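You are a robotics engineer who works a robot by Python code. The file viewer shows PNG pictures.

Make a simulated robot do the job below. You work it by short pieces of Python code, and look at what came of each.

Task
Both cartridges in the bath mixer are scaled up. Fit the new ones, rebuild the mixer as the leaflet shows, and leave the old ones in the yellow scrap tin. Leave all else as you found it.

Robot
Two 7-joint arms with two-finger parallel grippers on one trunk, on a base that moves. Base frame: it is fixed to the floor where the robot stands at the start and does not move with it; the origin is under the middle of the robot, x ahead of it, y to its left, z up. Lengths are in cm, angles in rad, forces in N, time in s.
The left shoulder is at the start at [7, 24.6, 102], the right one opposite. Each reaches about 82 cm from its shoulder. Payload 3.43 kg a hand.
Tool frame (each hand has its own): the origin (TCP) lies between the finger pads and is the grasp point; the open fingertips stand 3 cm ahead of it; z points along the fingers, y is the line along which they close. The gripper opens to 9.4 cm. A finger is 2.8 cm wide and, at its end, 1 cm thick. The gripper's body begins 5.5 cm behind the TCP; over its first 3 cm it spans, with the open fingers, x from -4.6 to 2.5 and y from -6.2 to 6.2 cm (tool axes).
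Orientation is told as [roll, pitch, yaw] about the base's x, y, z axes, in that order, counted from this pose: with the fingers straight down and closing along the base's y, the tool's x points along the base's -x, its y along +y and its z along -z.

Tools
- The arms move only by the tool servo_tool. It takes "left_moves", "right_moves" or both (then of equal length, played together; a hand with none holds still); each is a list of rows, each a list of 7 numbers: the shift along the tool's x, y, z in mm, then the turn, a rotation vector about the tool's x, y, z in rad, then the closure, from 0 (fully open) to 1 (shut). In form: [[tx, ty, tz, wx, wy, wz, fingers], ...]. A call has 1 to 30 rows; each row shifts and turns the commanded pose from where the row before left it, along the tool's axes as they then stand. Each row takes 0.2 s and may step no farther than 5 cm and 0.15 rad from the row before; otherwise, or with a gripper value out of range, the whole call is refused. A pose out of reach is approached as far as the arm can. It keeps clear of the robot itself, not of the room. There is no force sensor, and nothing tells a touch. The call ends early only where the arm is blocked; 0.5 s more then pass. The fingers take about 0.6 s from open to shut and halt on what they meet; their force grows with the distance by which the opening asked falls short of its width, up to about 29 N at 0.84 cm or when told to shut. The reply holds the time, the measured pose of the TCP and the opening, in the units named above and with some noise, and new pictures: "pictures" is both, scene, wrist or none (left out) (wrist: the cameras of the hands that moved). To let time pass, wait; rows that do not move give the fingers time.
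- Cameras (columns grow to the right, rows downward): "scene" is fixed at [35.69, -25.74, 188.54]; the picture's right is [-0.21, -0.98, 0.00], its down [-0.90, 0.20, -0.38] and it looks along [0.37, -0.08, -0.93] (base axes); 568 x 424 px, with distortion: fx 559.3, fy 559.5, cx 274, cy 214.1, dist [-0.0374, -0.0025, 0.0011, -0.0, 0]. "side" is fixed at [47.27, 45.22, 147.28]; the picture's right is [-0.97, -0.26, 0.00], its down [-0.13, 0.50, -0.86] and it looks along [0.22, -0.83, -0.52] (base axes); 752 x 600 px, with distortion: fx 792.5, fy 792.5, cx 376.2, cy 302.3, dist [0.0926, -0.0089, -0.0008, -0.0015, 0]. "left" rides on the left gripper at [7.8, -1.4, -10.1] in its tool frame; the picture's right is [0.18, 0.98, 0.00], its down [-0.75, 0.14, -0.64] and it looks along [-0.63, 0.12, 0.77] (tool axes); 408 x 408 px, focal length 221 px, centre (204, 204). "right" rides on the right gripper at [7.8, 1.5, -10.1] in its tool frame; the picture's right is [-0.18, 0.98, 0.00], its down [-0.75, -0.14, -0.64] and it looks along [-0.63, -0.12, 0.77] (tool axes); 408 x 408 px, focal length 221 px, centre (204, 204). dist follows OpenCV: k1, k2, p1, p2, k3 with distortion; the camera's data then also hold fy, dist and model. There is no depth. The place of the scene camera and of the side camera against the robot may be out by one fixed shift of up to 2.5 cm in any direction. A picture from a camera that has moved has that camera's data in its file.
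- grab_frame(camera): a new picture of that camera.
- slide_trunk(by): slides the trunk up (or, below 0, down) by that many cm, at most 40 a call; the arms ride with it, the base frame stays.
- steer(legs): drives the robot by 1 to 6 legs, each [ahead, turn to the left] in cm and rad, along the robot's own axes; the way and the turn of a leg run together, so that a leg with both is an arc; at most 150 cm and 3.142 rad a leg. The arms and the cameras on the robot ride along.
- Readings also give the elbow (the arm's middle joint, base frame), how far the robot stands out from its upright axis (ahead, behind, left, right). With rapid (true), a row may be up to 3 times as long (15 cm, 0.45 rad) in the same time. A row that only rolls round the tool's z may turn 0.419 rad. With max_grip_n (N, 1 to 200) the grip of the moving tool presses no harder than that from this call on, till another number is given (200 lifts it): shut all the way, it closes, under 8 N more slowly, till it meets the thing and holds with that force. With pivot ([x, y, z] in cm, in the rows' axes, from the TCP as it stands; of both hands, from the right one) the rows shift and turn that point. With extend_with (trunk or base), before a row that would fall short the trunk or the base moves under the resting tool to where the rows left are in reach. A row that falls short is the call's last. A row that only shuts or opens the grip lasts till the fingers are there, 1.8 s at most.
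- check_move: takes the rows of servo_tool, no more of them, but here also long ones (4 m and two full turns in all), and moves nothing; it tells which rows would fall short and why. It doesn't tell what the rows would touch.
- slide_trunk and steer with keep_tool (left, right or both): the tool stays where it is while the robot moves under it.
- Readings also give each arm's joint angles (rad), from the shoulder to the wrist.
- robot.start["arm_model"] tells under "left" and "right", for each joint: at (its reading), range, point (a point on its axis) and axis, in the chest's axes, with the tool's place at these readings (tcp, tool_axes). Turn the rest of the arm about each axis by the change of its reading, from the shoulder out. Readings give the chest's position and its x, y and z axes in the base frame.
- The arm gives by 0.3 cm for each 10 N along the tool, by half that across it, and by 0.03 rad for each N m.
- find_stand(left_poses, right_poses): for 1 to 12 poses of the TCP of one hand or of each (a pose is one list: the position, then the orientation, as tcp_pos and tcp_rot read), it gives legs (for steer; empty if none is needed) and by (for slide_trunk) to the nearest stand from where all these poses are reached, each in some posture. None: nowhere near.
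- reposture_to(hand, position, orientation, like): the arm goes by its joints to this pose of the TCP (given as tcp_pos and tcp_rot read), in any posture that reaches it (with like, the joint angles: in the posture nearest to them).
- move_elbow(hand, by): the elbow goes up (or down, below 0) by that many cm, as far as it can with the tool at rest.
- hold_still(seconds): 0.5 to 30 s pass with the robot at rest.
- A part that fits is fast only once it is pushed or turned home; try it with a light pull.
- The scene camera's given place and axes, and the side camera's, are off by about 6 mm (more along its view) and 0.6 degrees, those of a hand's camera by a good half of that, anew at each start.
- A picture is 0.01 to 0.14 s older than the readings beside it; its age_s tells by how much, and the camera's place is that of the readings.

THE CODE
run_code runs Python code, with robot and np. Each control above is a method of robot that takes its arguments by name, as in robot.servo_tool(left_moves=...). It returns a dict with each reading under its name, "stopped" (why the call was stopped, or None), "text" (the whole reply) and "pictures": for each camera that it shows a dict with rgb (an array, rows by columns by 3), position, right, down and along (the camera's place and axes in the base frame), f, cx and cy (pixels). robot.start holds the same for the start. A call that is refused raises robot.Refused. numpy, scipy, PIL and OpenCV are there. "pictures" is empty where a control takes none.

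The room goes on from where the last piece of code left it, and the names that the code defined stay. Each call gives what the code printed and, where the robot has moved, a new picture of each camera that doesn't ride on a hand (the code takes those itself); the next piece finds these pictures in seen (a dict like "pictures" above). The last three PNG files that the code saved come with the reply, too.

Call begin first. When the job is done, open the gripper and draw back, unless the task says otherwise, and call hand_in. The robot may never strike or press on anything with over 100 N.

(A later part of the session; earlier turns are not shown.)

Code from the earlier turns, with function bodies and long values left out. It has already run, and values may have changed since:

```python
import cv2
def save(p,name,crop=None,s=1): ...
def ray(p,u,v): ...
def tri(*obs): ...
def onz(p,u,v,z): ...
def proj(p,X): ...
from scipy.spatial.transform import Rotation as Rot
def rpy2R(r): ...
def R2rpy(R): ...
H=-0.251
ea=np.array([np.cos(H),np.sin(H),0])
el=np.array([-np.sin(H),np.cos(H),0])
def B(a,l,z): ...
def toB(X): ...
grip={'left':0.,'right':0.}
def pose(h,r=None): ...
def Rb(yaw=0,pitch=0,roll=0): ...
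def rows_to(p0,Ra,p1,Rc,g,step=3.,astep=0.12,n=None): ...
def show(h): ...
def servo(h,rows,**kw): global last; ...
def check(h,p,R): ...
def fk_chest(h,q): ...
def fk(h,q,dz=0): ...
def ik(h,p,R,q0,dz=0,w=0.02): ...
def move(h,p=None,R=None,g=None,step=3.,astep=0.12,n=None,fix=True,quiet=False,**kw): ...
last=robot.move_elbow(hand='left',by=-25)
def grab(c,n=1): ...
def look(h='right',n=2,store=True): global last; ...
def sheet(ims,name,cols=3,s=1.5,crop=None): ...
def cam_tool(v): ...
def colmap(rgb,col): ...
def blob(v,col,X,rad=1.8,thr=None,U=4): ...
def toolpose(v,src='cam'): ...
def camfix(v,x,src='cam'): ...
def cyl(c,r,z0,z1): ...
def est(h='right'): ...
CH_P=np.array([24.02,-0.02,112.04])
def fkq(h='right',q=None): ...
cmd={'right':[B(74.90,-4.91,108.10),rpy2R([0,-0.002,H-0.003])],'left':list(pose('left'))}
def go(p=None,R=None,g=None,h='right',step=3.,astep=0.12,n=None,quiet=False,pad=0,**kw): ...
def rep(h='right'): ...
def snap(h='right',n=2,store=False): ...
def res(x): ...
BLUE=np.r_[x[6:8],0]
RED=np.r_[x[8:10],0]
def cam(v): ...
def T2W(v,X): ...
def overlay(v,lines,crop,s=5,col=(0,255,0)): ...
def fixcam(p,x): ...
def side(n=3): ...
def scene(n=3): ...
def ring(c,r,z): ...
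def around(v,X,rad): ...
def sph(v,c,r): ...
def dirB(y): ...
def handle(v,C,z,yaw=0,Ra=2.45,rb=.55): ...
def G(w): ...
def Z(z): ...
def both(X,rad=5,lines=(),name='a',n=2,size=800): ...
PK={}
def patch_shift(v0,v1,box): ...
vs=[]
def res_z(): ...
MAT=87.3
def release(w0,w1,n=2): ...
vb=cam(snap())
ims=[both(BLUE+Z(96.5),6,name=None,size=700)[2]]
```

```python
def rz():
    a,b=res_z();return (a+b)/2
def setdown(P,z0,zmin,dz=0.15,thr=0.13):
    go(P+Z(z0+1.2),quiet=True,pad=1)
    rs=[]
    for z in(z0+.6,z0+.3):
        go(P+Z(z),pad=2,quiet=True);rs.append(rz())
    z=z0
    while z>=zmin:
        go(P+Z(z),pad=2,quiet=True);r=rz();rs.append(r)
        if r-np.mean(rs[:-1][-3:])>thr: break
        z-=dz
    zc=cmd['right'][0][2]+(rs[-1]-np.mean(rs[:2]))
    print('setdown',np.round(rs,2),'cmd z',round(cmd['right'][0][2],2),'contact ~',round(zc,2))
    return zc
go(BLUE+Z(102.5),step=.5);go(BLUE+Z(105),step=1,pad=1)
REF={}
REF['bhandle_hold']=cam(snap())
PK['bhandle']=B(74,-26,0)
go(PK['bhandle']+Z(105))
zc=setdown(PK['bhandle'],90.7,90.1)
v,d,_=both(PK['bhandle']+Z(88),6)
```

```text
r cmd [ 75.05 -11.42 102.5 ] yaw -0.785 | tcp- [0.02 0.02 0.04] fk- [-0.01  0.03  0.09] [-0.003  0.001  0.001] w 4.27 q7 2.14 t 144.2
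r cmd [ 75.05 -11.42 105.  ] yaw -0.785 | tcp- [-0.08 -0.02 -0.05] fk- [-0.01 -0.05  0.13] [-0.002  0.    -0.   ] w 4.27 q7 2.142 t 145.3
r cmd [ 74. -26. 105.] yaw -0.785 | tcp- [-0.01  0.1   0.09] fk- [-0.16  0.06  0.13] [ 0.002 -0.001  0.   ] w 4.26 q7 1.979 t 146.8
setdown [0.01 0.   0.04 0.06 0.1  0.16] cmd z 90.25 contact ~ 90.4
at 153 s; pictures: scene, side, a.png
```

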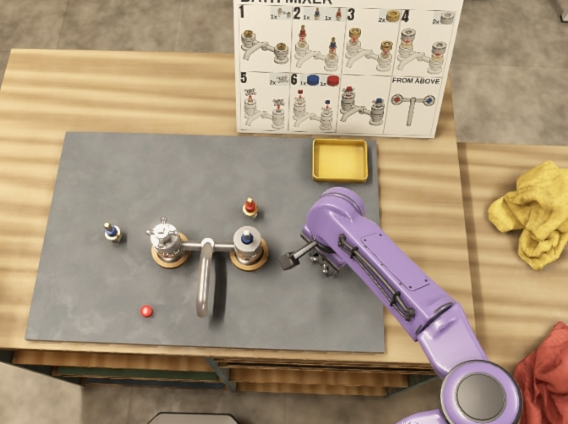

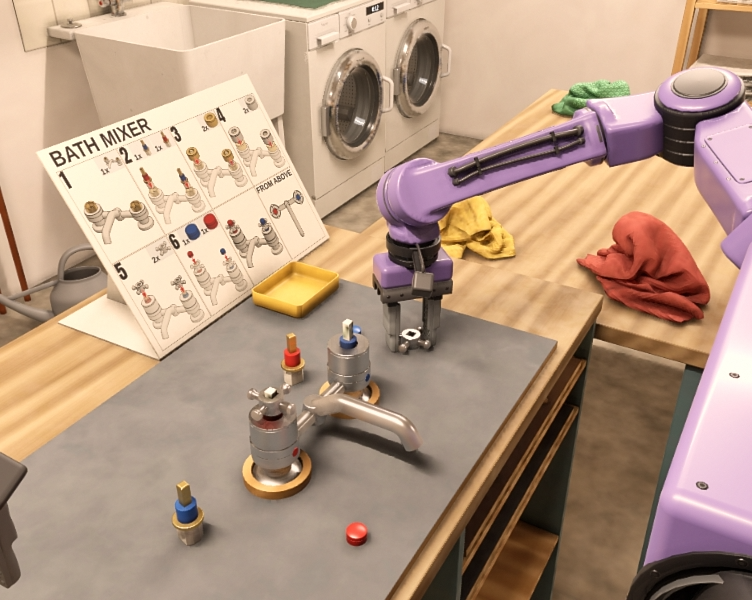

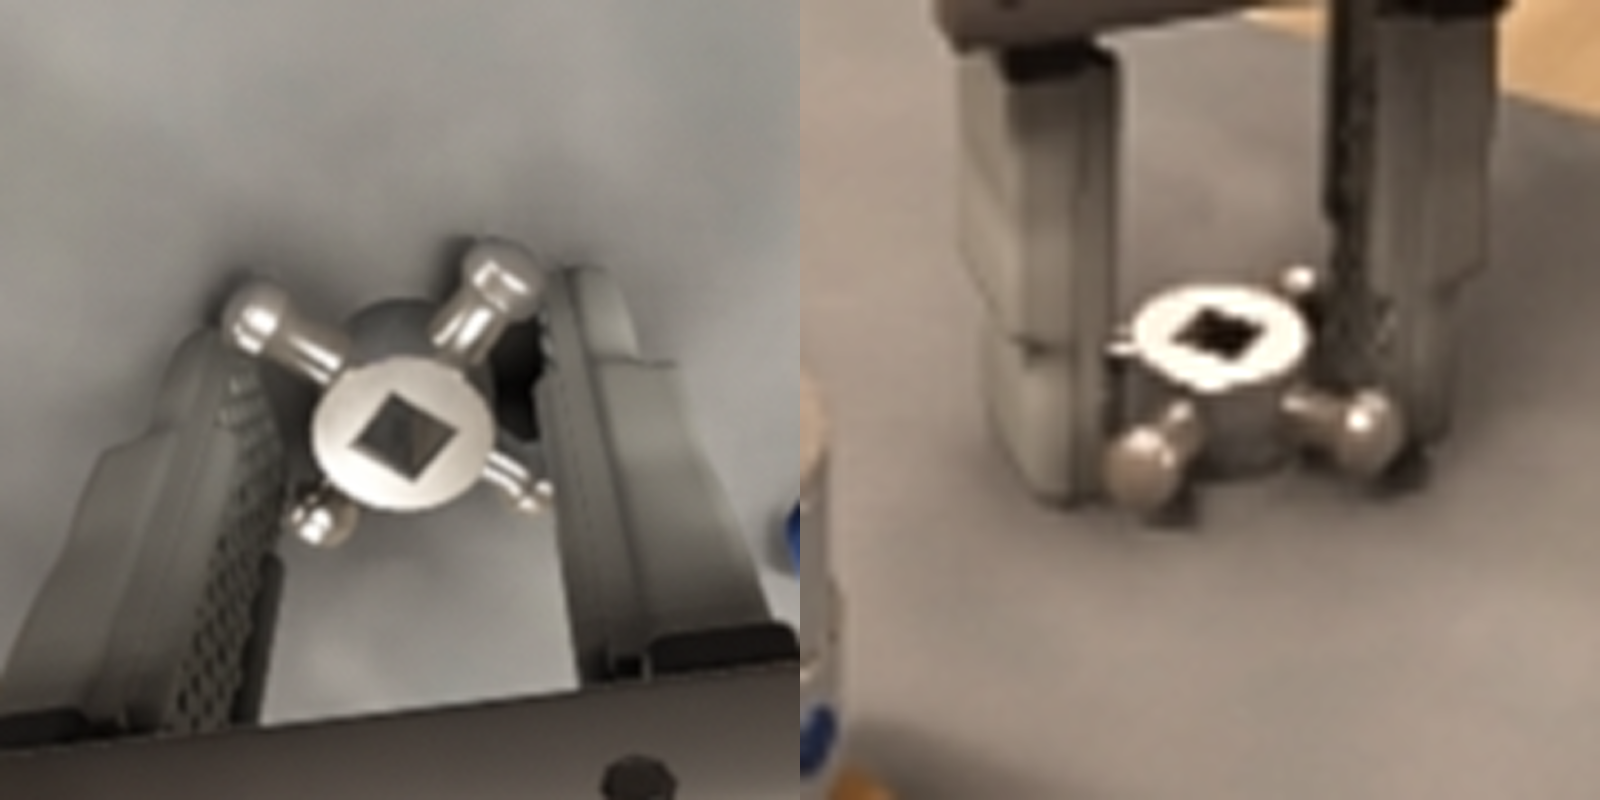

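```python
go(PK['bhandle']+Z(90.35),quiet=True);release(4.3,6.3)
go(PK['bhandle']+Z(93),step=1,quiet=True);go(PK['bhandle']+Z(105),quiet=True)
go(RED+Z(105));go(RED+Z(99.65),step=1,pad=2)
go(g=1,pad=2)
for dz in(0.3,0.7):
    go(RED+Z(99.65+dz),pad=2)
assert 4.1<last['right_gripper_width']<4.4 and rz()>-0.25
go(RED+Z(102.5),step=.5);go(RED+Z(105),step=1,pad=1)
REF['rhandle_hold']=cam(snap())
PK['rhandle']=B(66,15,0)
go(PK['rhandle']+Z(105))
zc=setdown(PK['rhandle'],90.55,90.2)
v,d,_=both(PK['rhandle']+Z(88),6)
```

```text
r cmd [ 74.   -26.    90.35] yaw -0.785 | tcp- [-0.1   0.22 -0.04] fk- [-0.04  0.08  0.09] [0.001 0.001 0.001] w 6.29 q7 1.848 t 154.5
r cmd [ 75.11   3.58 105.  ] yaw -0.785 | tcp- [-0.1   0.01  0.12] fk- [-0.06  0.02  0.25] [0.001 0.003 0.   ] w 6.29 q7 2.281 t 159.5
r cmd [75.11  3.58 99.65] yaw -0.785 | tcp- [-0.07  0.    0.08] fk- [-0.08  0.    0.17] [0.001 0.002 0.003] w 6.29 q7 2.26 t 161.2
r cmd [75.11  3.58 99.65] yaw -0.785 | tcp- [-0.05 -0.    0.03] fk- [ 0.04 -0.1   0.2 ] [-0.002  0.001  0.001] w 4.27 q7 2.269 t 162.6
r cmd [75.11  3.58 99.95] yaw -0.785 | tcp- [ 0.1   0.09 -0.02] fk- [-0.03  0.03  0.11] [0.001 0.003 0.002] w 4.27 q7 2.269 t 163.3
r cmd [ 75.11   3.58 100.35] yaw -0.785 | tcp- [ 0.07  0.1  -0.05] fk- [0.01 0.01 0.09] [-0.001  0.003  0.002] w 4.27 q7 2.269 t 164.0
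r cmd [ 75.11   3.58 102.5 ] yaw -0.785 | tcp- [-0.06  0.02  0.05] fk- [-0.1  -0.05  0.13] [-0.001  0.002  0.001] w 4.27 q7 2.271 t 165.5
r cmd [ 75.11   3.58 105.  ] yaw -0.785 | tcp- [-0.03  0.11  0.07] fk- [-0.02  0.03  0.04] [0.001 0.001 0.001] w 4.27 q7 2.286 t 166.5
r cmd [ 66.  15. 105.] yaw -0.785 | tcp- [-0.02  0.01  0.09] fk- [-0.12 -0.03 -0.  ] [0.    0.002 0.001] w 4.27 q7 2.505 t 168.0
setdown [0.04 0.05 0.13 0.13 0.29] cmd z 90.25 contact ~ 90.5
at 173 s; pictures: scene, side, a.png
```

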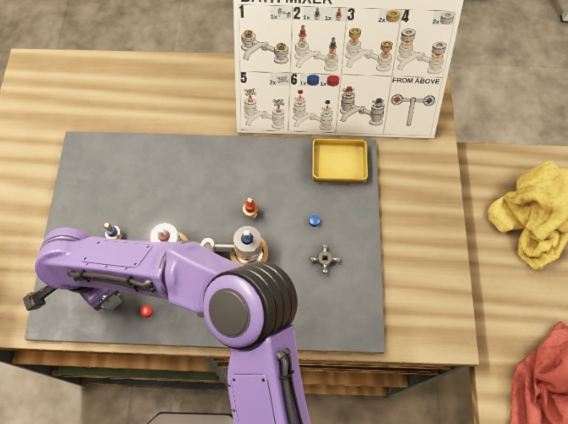

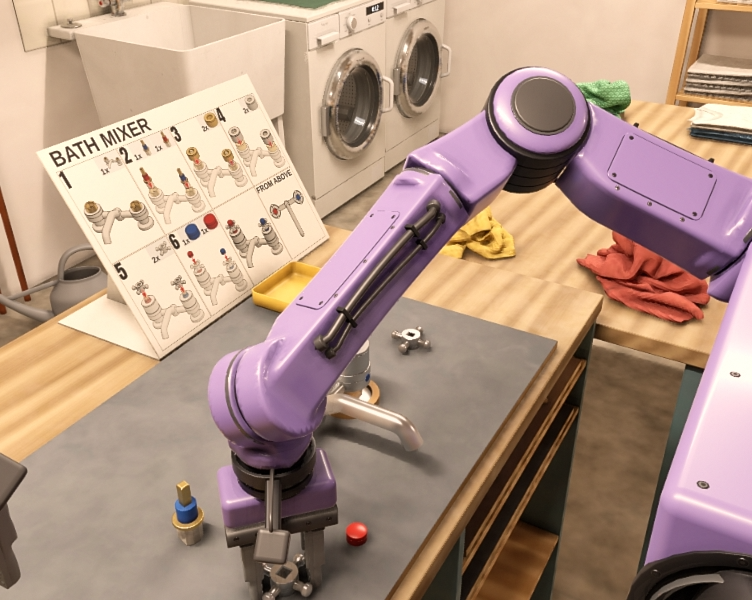

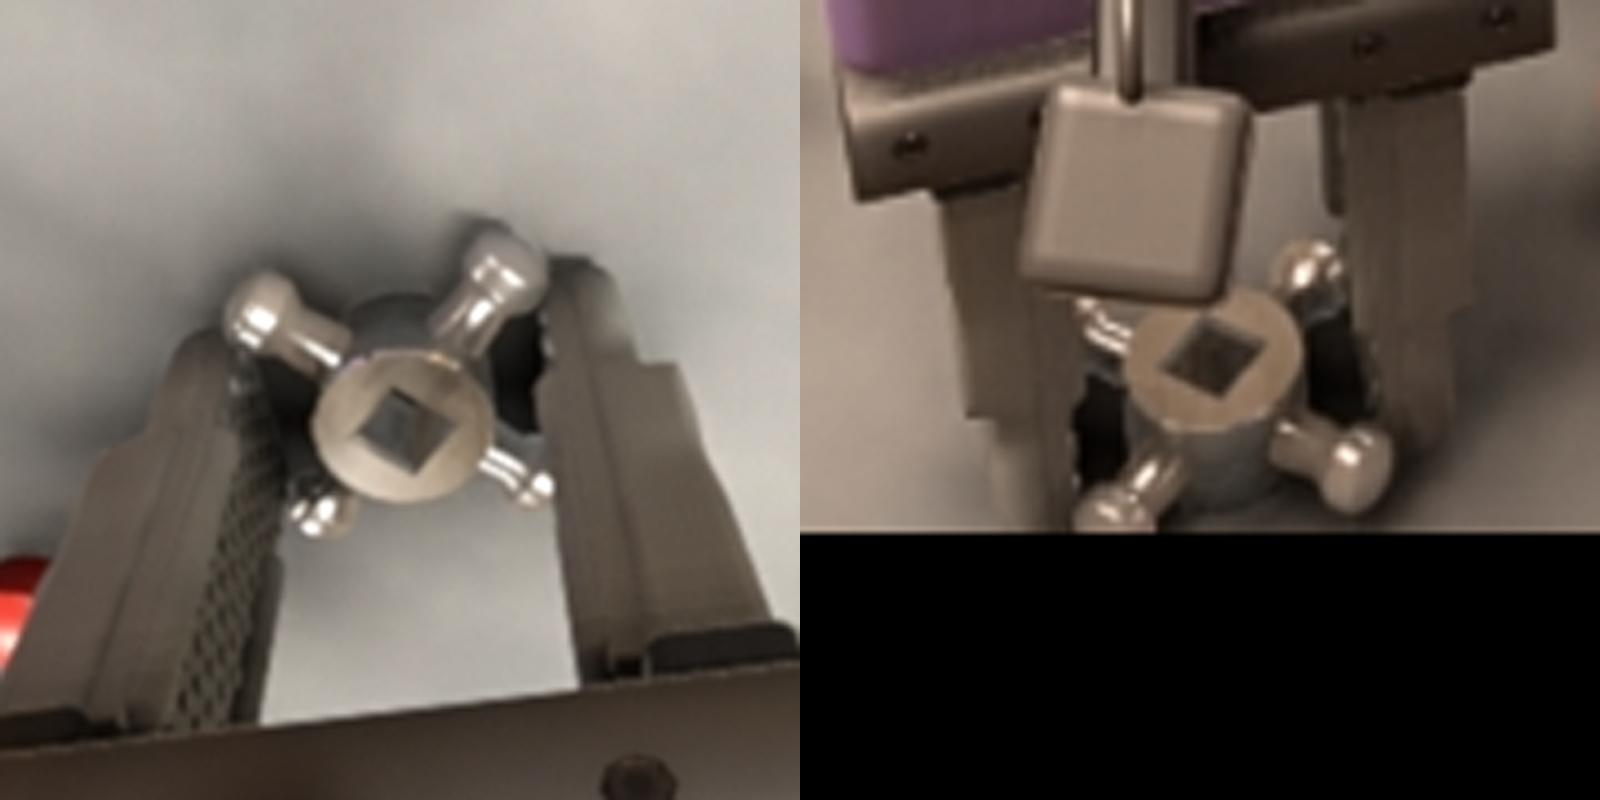

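```python
go(PK['rhandle']+Z(90.4),quiet=True);release(4.3,6.3)
go(PK['rhandle']+Z(93),step=1,quiet=True);go(PK['rhandle']+Z(105),quiet=True)
go(BLUE+Z(105),g=G(7));go(BLUE+Z(101),step=1,pad=2)
REF['b_shroud_on']=cam(snap());REF['side_shrouds']=side(3)
go(BLUE+Z(96.7),step=1,pad=2)
go(g=1,pad=2)
ims=[both(BLUE+Z(94.5),6,name=None,size=700)[2]]
for dz in(0.2,0.4):
    go(BLUE+Z(96.7+dz),pad=2)
ims.append(both(BLUE+Z(94.5),6,name=None,size=700)[2])
save(np.vstack(ims),'a')
```

```text
r cmd [66.  15.  90.4] yaw -0.785 | tcp- [ 0.01  0.05 -0.02] fk- [ 0.1  -0.01  0.01] [ 0.     0.001 -0.001] w 6.25 q7 2.475 t 175.1
r cmd [ 75.05 -11.42 105.  ] yaw -0.785 | tcp- [0.13 0.01 0.11] fk- [ 0.07  0.01 -0.03] [0.002 0.004 0.002] w 6.96 q7 2.138 t 180.3
r cmd [ 75.05 -11.42 101.  ] yaw -0.785 | tcp- [ 0.02  0.14 -0.09] fk- [ 0.02  0.04 -0.18] [0.001 0.004 0.002] w 6.96 q7 2.126 t 181.6
r cmd [ 75.05 -11.42  96.7 ] yaw -0.785 | tcp- [ 0.03  0.21 -0.06] fk- [0.05 0.06 0.09] [0.001 0.002 0.   ] w 6.96 q7 2.112 t 183.2
r cmd [ 75.05 -11.42  96.7 ] yaw -0.785 | tcp- [ 0.06  0.17 -0.02] fk- [-0.01  0.03  0.07] [ 0.002  0.005 -0.001] w 4.77 q7 2.112 t 184.5
r cmd [ 75.05 -11.42  96.9 ] yaw -0.785 | tcp- [ 0.01  0.1  -0.09] fk- [ 0.06 -0.03  0.07] [ 0.     0.004 -0.001] w 4.77 q7 2.112 t 185.2
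r cmd [ 75.05 -11.42  97.1 ] yaw -0.785 | tcp- [0.03 0.1  0.09] fk- [-0.04  0.02  0.14] [ 0.001  0.003 -0.001] w 4.77 q7 2.114 t 185.9
at 186 s; pictures: scene, side, a.png
```

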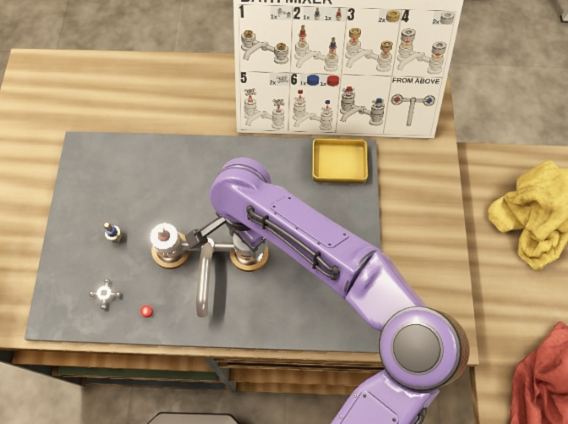

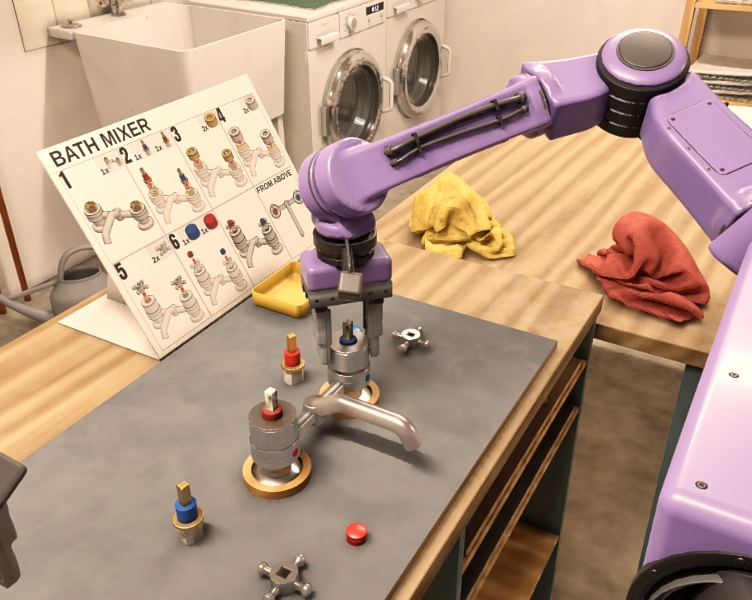

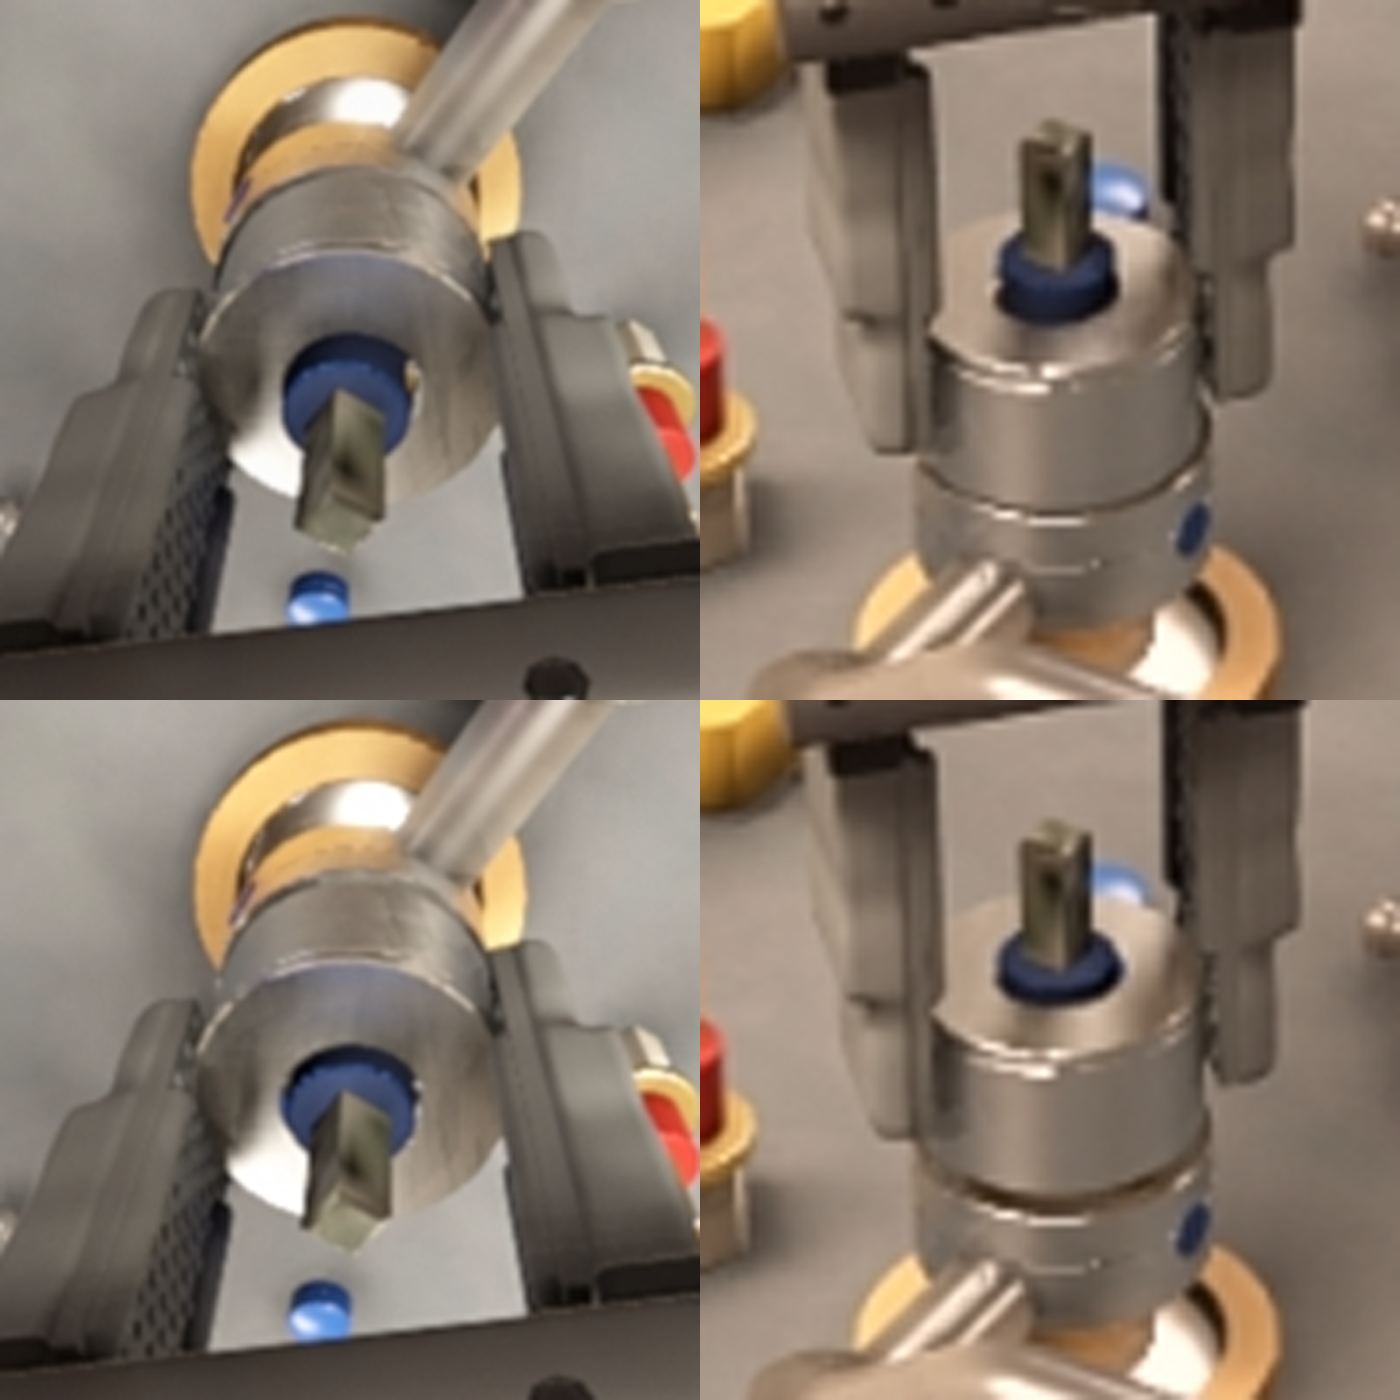

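```python
go(BLUE+Z(100),step=.5);go(BLUE+Z(105),step=1,pad=1)
REF['bshroud_hold']=cam(snap())
PK['bshroud']=B(65,-28,0)
go(PK['bshroud']+Z(105))
zc=setdown(PK['bshroud'],91.2,90.6)
ZP={'bcap':90.42,'rcap':90.4,'bhandle':90.35,'rhandle':90.4}
v,d,_=both(PK['bshroud']+Z(88),6)
save(overlay(d,[],around(d,BLUE+Z(94),5),10),'b')
```

```text
r cmd [ 75.05 -11.42 100.  ] yaw -0.785 | tcp- [-0.06 -0.06 -0.09] fk- [ 0.01 -0.08 -0.02] [-0.001  0.003  0.   ] w 4.77 q7 2.129 t 187.7
r cmd [ 75.05 -11.42 105.  ] yaw -0.785 | tcp- [-0.09  0.09 -0.02] fk- [-0.05  0.03 -0.1 ] [0.001 0.005 0.   ] w 4.77 q7 2.149 t 189.1
r cmd [ 65. -28. 105.] yaw -0.785 | tcp- [-0.1  -0.32 -0.19] fk- [-0.1  -0.15 -0.12] [0.001 0.002 0.002] w 4.77 q7 2.159 t 191.0
setdown [ 0.   -0.04  0.05 -0.02  0.13] cmd z 90.9 contact ~ 91.05
at 196 s; pictures: scene, side, a.png, b.png
```

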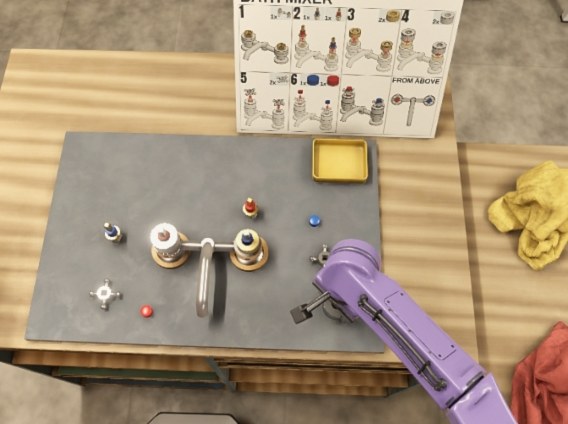

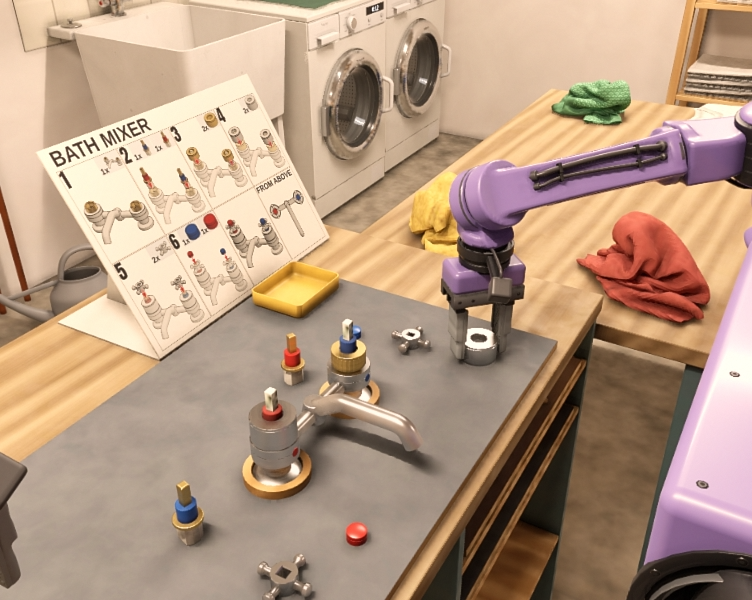

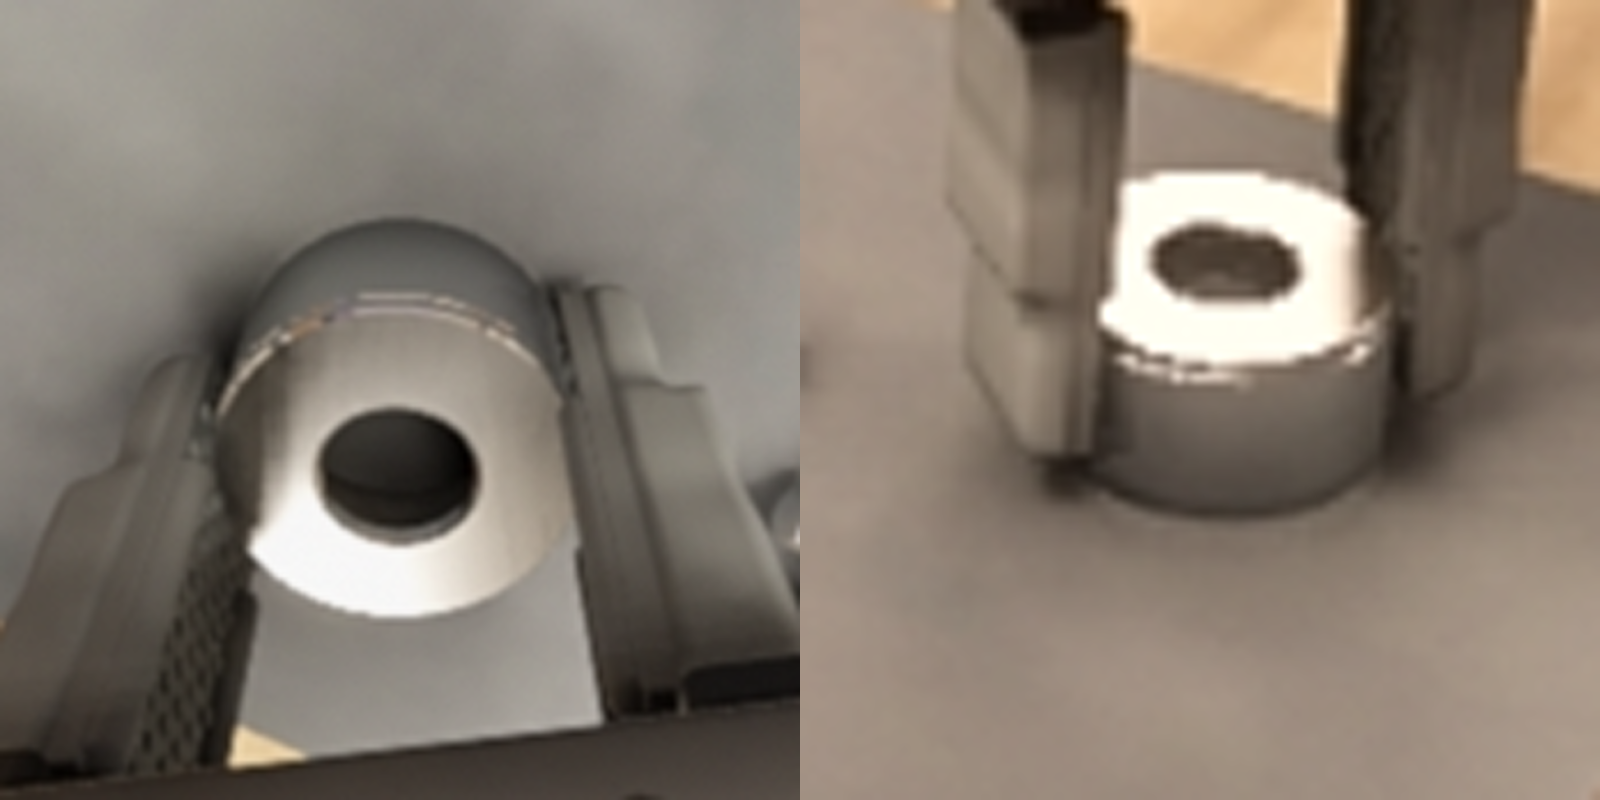

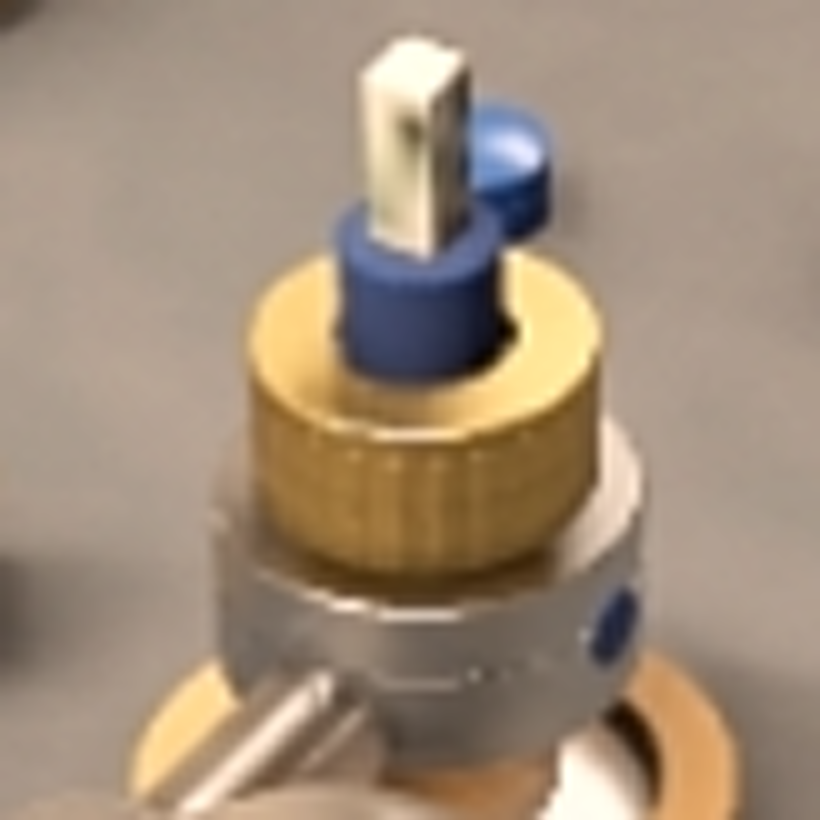

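```python
ZP['bshroud']=91.0
go(PK['bshroud']+Z(91.0),quiet=True);release(4.8,6.8)
go(PK['bshroud']+Z(95),step=1,quiet=True);go(PK['bshroud']+Z(105),quiet=True)
go(RED+Z(105));go(RED+Z(101),step=1,pad=2)
REF['r_shroud_on']=cam(snap())
go(RED+Z(96.7),step=1,pad=2)
go(g=1,pad=2)
for dz in(0.3,0.6):
    go(RED+Z(96.7+dz),pad=2)
assert 4.6<last['right_gripper_width']<4.9 and rz()>-0.25
go(RED+Z(100),step=.5);go(RED+Z(105),step=1,pad=1)
REF['rshroud_hold']=cam(snap())
PK['rshroud']=B(61.5,23,0)
print(check('right',PK['rshroud']+Z(105),Rb(0)))
go(PK['rshroud']+Z(105),Rb(0))
zc=setdown(PK['rshroud'],91.2,90.7)
v=cam(snap());save(v,'a',None,2)
```

```text
r cmd [ 65. -28.  91.] yaw -0.785 | tcp- [ 0.15  0.02 -0.01] fk- [0.01 0.01 0.  ] [0.    0.006 0.001] w 6.76 q7 1.983 t 198.2
r cmd [ 75.11   3.58 105.  ] yaw -0.785 | tcp- [ 0.08 -0.06  0.01] fk- [0.11 0.03 0.11] [0.    0.003 0.003] w 6.76 q7 2.279 t 203.7
r cmd [ 75.11   3.58 101.  ] yaw -0.785 | tcp- [ 0.13  0.17 -0.06] fk- [0.04 0.16 0.02] [0.001 0.004 0.002] w 6.76 q7 2.271 t 205.0
r cmd [75.11  3.58 96.7 ] yaw -0.785 | tcp- [ 0.15  0.12 -0.16] fk- [ 0.07 -0.08 -0.03] [-0.     0.003  0.   ] w 6.76 q7 2.257 t 206.5
r cmd [75.11  3.58 96.7 ] yaw -0.785 | tcp- [0.08 0.15 0.03] fk- [ 0.06 -0.01  0.03] [ 0.     0.005 -0.   ] w 4.75 q7 2.257 t 207.9
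r cmd [75.11  3.58 97.  ] yaw -0.785 | tcp- [0.22 0.05 0.04] fk- [ 0.02  0.02 -0.01] [0.001 0.006 0.001] w 4.75 q7 2.257 t 208.6
r cmd [75.11  3.58 97.3 ] yaw -0.785 | tcp- [0.09 0.06 0.04] fk- [-0.03  0.07  0.04] [0.001 0.003 0.001] w 4.75 q7 2.258 t 209.3
r cmd [ 75.11   3.58 100.  ] yaw -0.785 | tcp- [ 0.23  0.16 -0.1 ] fk- [ 0.06  0.02 -0.14] [0.    0.003 0.002] w 4.75 q7 2.269 t 211.0
r cmd [ 75.11   3.58 105.  ] yaw -0.785 | tcp- [-0.01  0.19 -0.09] fk- [-0.05  0.09 -0.13] [0.001 0.003 0.001] w 4.75 q7 2.285 t 212.5
every row is in reach
r cmd [ 61.5  23.  105. ] yaw 0.000 | tcp- [0.07 0.17 0.19] fk- [0.15 0.1  0.13] [0.001 0.004 0.001] w 4.75 q7 1.965 t 214.6
setdown [-0.05 -0.01  0.02  0.1   0.21] cmd z 90.9 contact ~ 91.14
at 220 s; pictures: scene, side, a.png
```

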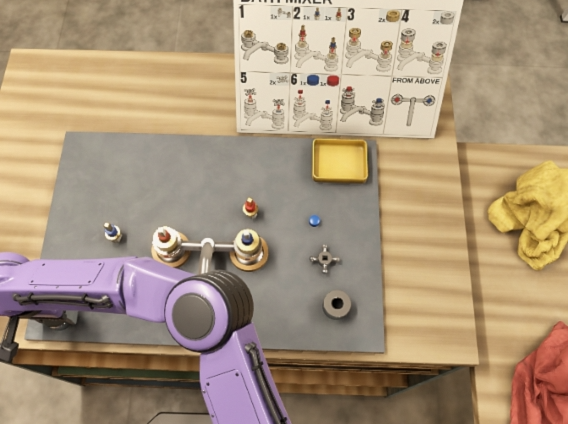

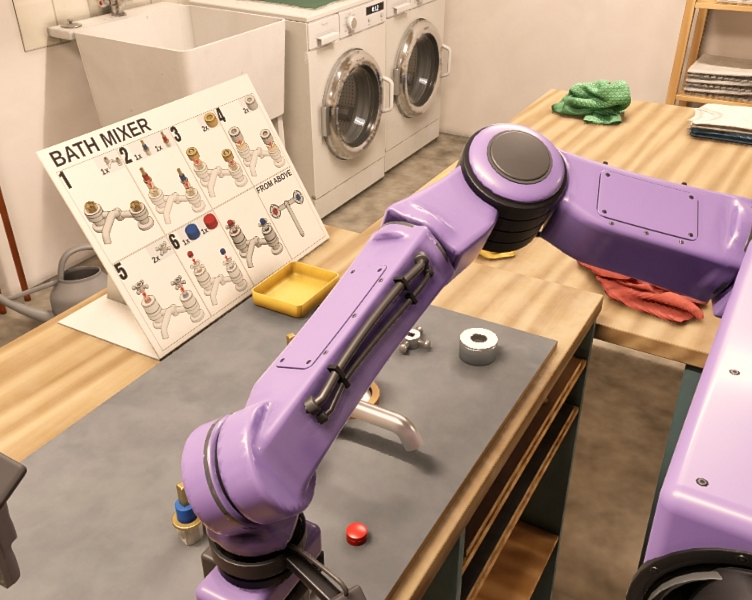

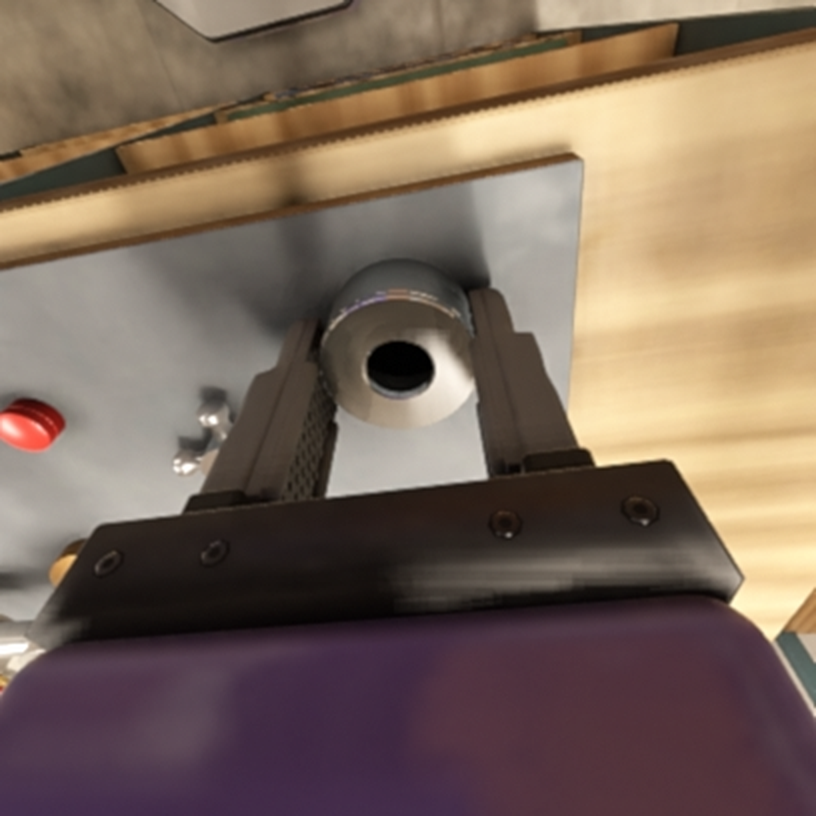

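```python
ZP['rshroud']=91.05
go(PK['rshroud']+Z(91.05),quiet=True);release(4.8,6.5)
go(PK['rshroud']+Z(95),step=1,quiet=True);go(PK['rshroud']+Z(105),quiet=True)
go(RED+Z(105),g=0)
NV={'r':[],'b':[]}
for yw in(0,1.57,3.14):
    go(RED+Z(100),Rb(yw),pad=3);NV['r'].append(cam(snap()))
go(RED+Z(104),quiet=True);go(BLUE+Z(104),quiet=True)
for yw in(3.14,1.57,0,-1.3):
    go(BLUE+Z(100),Rb(yw),pad=3);NV['b'].append(cam(snap()))
go(BLUE+Z(108),pad=1)
REF['side_nuts']=side(5)
def nutlines(C,dz=0): return [ring(C,2.05,95.0+dz),ring(C,2.05,93.1+dz),ring(C,1.0,96.4),sq(C,.42,98.7,0)]
def sq(C,h,z,yaw): return np.array([C*[1,1,0]+Z(z)+h*np.sqrt(2)*dirB(yaw+np.pi/4+k*np.pi/2) for k in range(4)])
ims=[]
for k,C in(('r',RED),('b',BLUE)):
    for v in NV[k]: ims.append(cv2.resize(overlay(v,nutlines(C),around(v,C+Z(95.5),4),6),(500,500),interpolation=cv2.INTER_AREA))
d=REF['side_nuts'];ims.append(cv2.resize(overlay(d,nutlines(RED),around(d,RED+Z(95.5),4),8),(500,500)))
sheet(ims,'a',4,1)
```

```text
r cmd [61.5  23.   91.05] yaw 0.000 | tcp- [-0.01  0.    0.05] fk- [ 0.01 -0.01 -0.07] [-0.001  0.004  0.   ] w 6.44 q7 1.915 t 221.8
r cmd [ 75.11   3.58 105.  ] yaw 0.000 | tcp- [-0.01  0.04 -0.06] fk- [-0.  -0.  -0.1] [ 0.002  0.004 -0.   ] w 9.39 q7 1.648 t 226.5
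r cmd [ 75.11   3.58 100.  ] yaw 0.000 | tcp- [-0.03  0.    0.06] fk- [-0.   -0.02  0.04] [0.001 0.004 0.001] w 9.39 q7 1.627 t 227.6
r cmd [ 75.11   3.58 100.  ] yaw 1.570 | tcp- [0.05 0.09 0.  ] fk- [ 0.05 -0.03  0.09] [ 0.001  0.007 -0.003] w 9.39 q7 0.253 t 231.1
r cmd [ 75.11   3.58 100.  ] yaw 3.140 | tcp- [-0.    0.11  0.02] fk- [-0.06  0.09  0.22] [0.006 0.006 0.002] w 9.39 q7 -1.119 t 234.6
r cmd [ 75.05 -11.42 100.  ] yaw 3.140 | tcp- [ 0.07 -0.12 -0.03] fk- [ 0.1  -0.09  0.56] [-0.     0.003 -0.003] w 9.39 q7 -1.309 t 238.1
r cmd [ 75.05 -11.42 100.  ] yaw 1.570 | tcp- [ 0.09  0.11 -0.02] fk- [ 0.02 -0.04  0.99] [-0.001 -0.    -0.002] w 9.39 q7 0.08 t 241.6
r cmd [ 75.05 -11.42 100.  ] yaw 0.000 | tcp- [-0.2   0.08 -0.17] fk- [-0.05  0.01  0.62] [-0.003  0.     0.001] w 9.39 q7 1.501 t 245.1
r cmd [ 75.05 -11.42 100.  ] yaw -1.300 | tcp- [-0.03  0.13  0.01] fk- [-0.04  0.06  0.63] [0.001 0.003 0.001] w 9.39 q7 2.646 t 248.0
r cmd [ 75.05 -11.42 108.  ] yaw -1.300 | tcp- [-0.07  0.   -0.03] fk- [-0.11  0.04  0.11] [0.002 0.004 0.001] w 9.39 q7 2.67 t 249.1
at 249 s; pictures: scene, side, a.png
```

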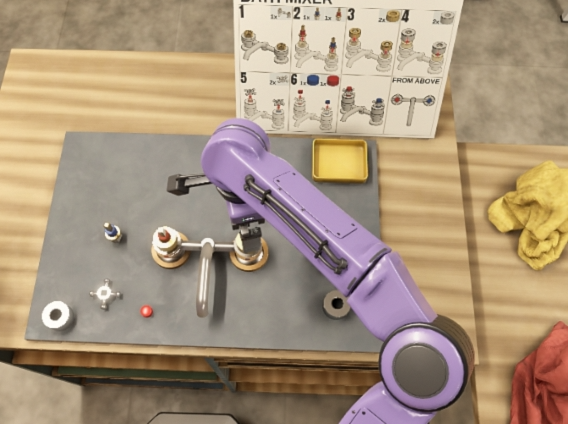

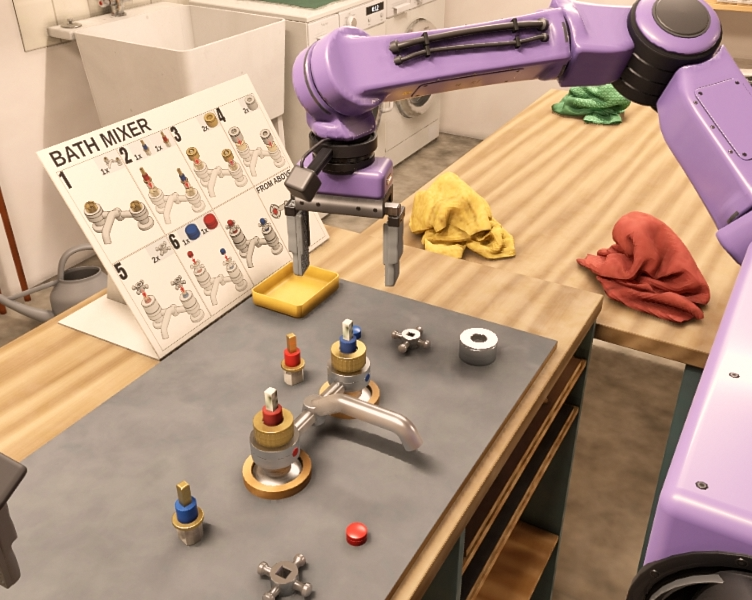

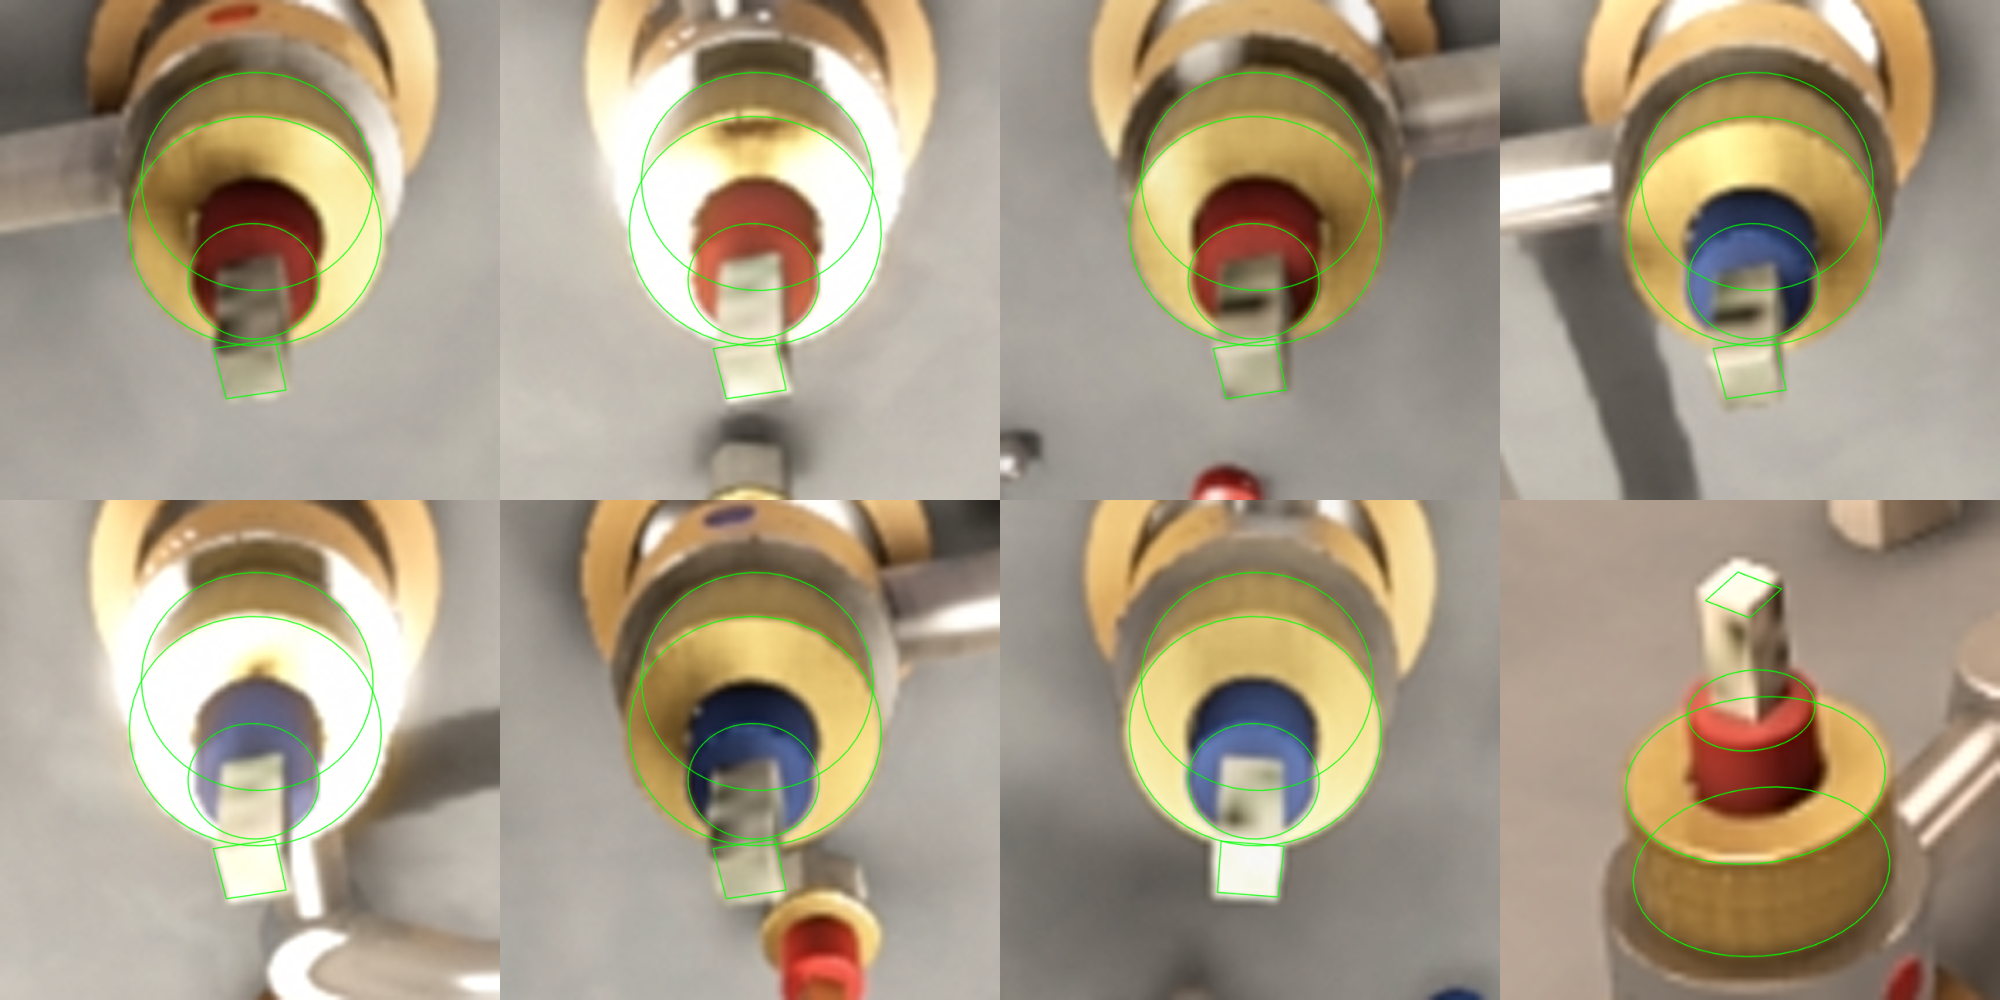

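```python
YAW=[-1.3]
def goy(P,yaw,g=None,rate=0.15,pad=1,quiet=False,**kw):
    # straight move with an unwrapped yaw
    h='right';p0,Ra=cmd[h];dy=yaw-YAW[0]
    if g is not None: grip[h]=g
    n=max(1,int(np.ceil(max(abs(dy)/rate,np.linalg.norm(P-p0)/2))))
    rows=[];R=Ra.copy();dR=Rot.from_rotvec([0,0,-dy/n]).as_matrix()
    for i in range(n):
        rows.append([*map(float,R.T@(P-p0)/n*10),0,0,float(-dy/n),grip[h]]);R=R@dR
    servo(h,rows+[[0,0,0,0,0,0,grip[h]]]*pad,**kw)
    cmd[h]=[np.array(P,float),R];YAW[0]=yaw
    if last['stopped']: print('!!! stopped',last['text'])
    if not quiet: rep()
def rep(h='right'):
    p,R=cmd[h];pm,Rm=pose(h);pf,Rf=fkq(h);pf=pf+Z(last['chest position'][2]-CH_P[2])
    rv=lambda A:(lambda v:np.array([v@ea,v@el,v[2]]).round(3))(Rot.from_matrix(A@R.T).as_rotvec())
    print('cmd',toB(p),'yaw %.2f'%(R2rpy(R)[2]-H),'| tcp-',toB(pm-p),'fk-',toB(pf-p),rv(Rm),'w',last[h+'_gripper_width'],'q7',last[h+'_joint angles'][6],'t',last['clock'])
def res_z():
    p=cmd['right'][0];return (pose('right')[0][2]-p[2]),(fkq()[0][2]+last['chest position'][2]-CH_P[2]-p[2])
go(BLUE+Z(100),g=G(6),step=2,quiet=True);go(BLUE+Z(96.5),step=1,pad=2)
go(g=1,pad=2,max_grip_n=200)
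ims=[both(BLUE+Z(94.5),5,name=None,size=600)[2]]
go(BLUE+Z(96.8),pad=2)
ims.append(both(BLUE+Z(94.5),5,name=None,size=600)[2])
go(BLUE+Z(96.5),pad=1)
for y in(-1.2,-1.1,-0.9,-0.6):
    goy(BLUE+Z(96.52),y,rate=0.1,pad=2)
ims.append(both(BLUE+Z(94.5),5,name=None,size=600)[2])
save(np.vstack(ims),'a')
```

```text
cmd [ 75.05 -11.42  96.5 ] yaw -1.30 | tcp- [-0.04  0.11 -0.08] fk- [0.02 0.04 0.02] [-0.002  0.005  0.003] w 5.99 q7 2.632 t 251.7
cmd [ 75.05 -11.42  96.5 ] yaw -1.30 | tcp- [-0.04  0.08  0.02] fk- [-0.04  0.01  0.04] [-0.002  0.005  0.003] w 4.04 q7 2.63 t 252.7
cmd [ 75.05 -11.42  96.8 ] yaw -1.30 | tcp- [-0.04  0.08 -0.28] fk- [-0.08  0.01 -0.16] [-0.002  0.005  0.003] w 4.04 q7 2.632 t 253.4
cmd [ 75.05 -11.42  96.5 ] yaw -1.30 | tcp- [-0.04  0.08  0.02] fk- [-0.02 -0.01  0.05] [-0.002  0.003  0.003] w 4.04 q7 2.628 t 254.0
cmd [ 75.05 -11.42  96.52] yaw -1.20 | tcp- [-0.03  0.08  0.  ] fk- [-0.04  0.04 -0.04] [-0.002  0.006 -0.004] w 4.04 q7 2.545 t 254.8
cmd [ 75.05 -11.42  96.52] yaw -1.10 | tcp- [-0.03  0.08  0.  ] fk- [-0.02  0.04  0.  ] [-0.003  0.004 -0.004] w 4.04 q7 2.45 t 255.5
cmd [ 75.05 -11.42  96.52] yaw -0.90 | tcp- [-0.02  0.09  0.  ] fk- [-0.01 -0.06 -0.01] [-0.002  0.006 -0.001] w 4.04 q7 2.265 t 256.6
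cmd [ 75.05 -11.42  96.52] yaw -0.60 | tcp- [-0.01  0.1   0.01] fk- [-0.01  0.04  0.  ] [-0.002  0.005  0.002] w 4.04 q7 1.998 t 257.9
at 258 s; pictures: scene, side, a.png
```

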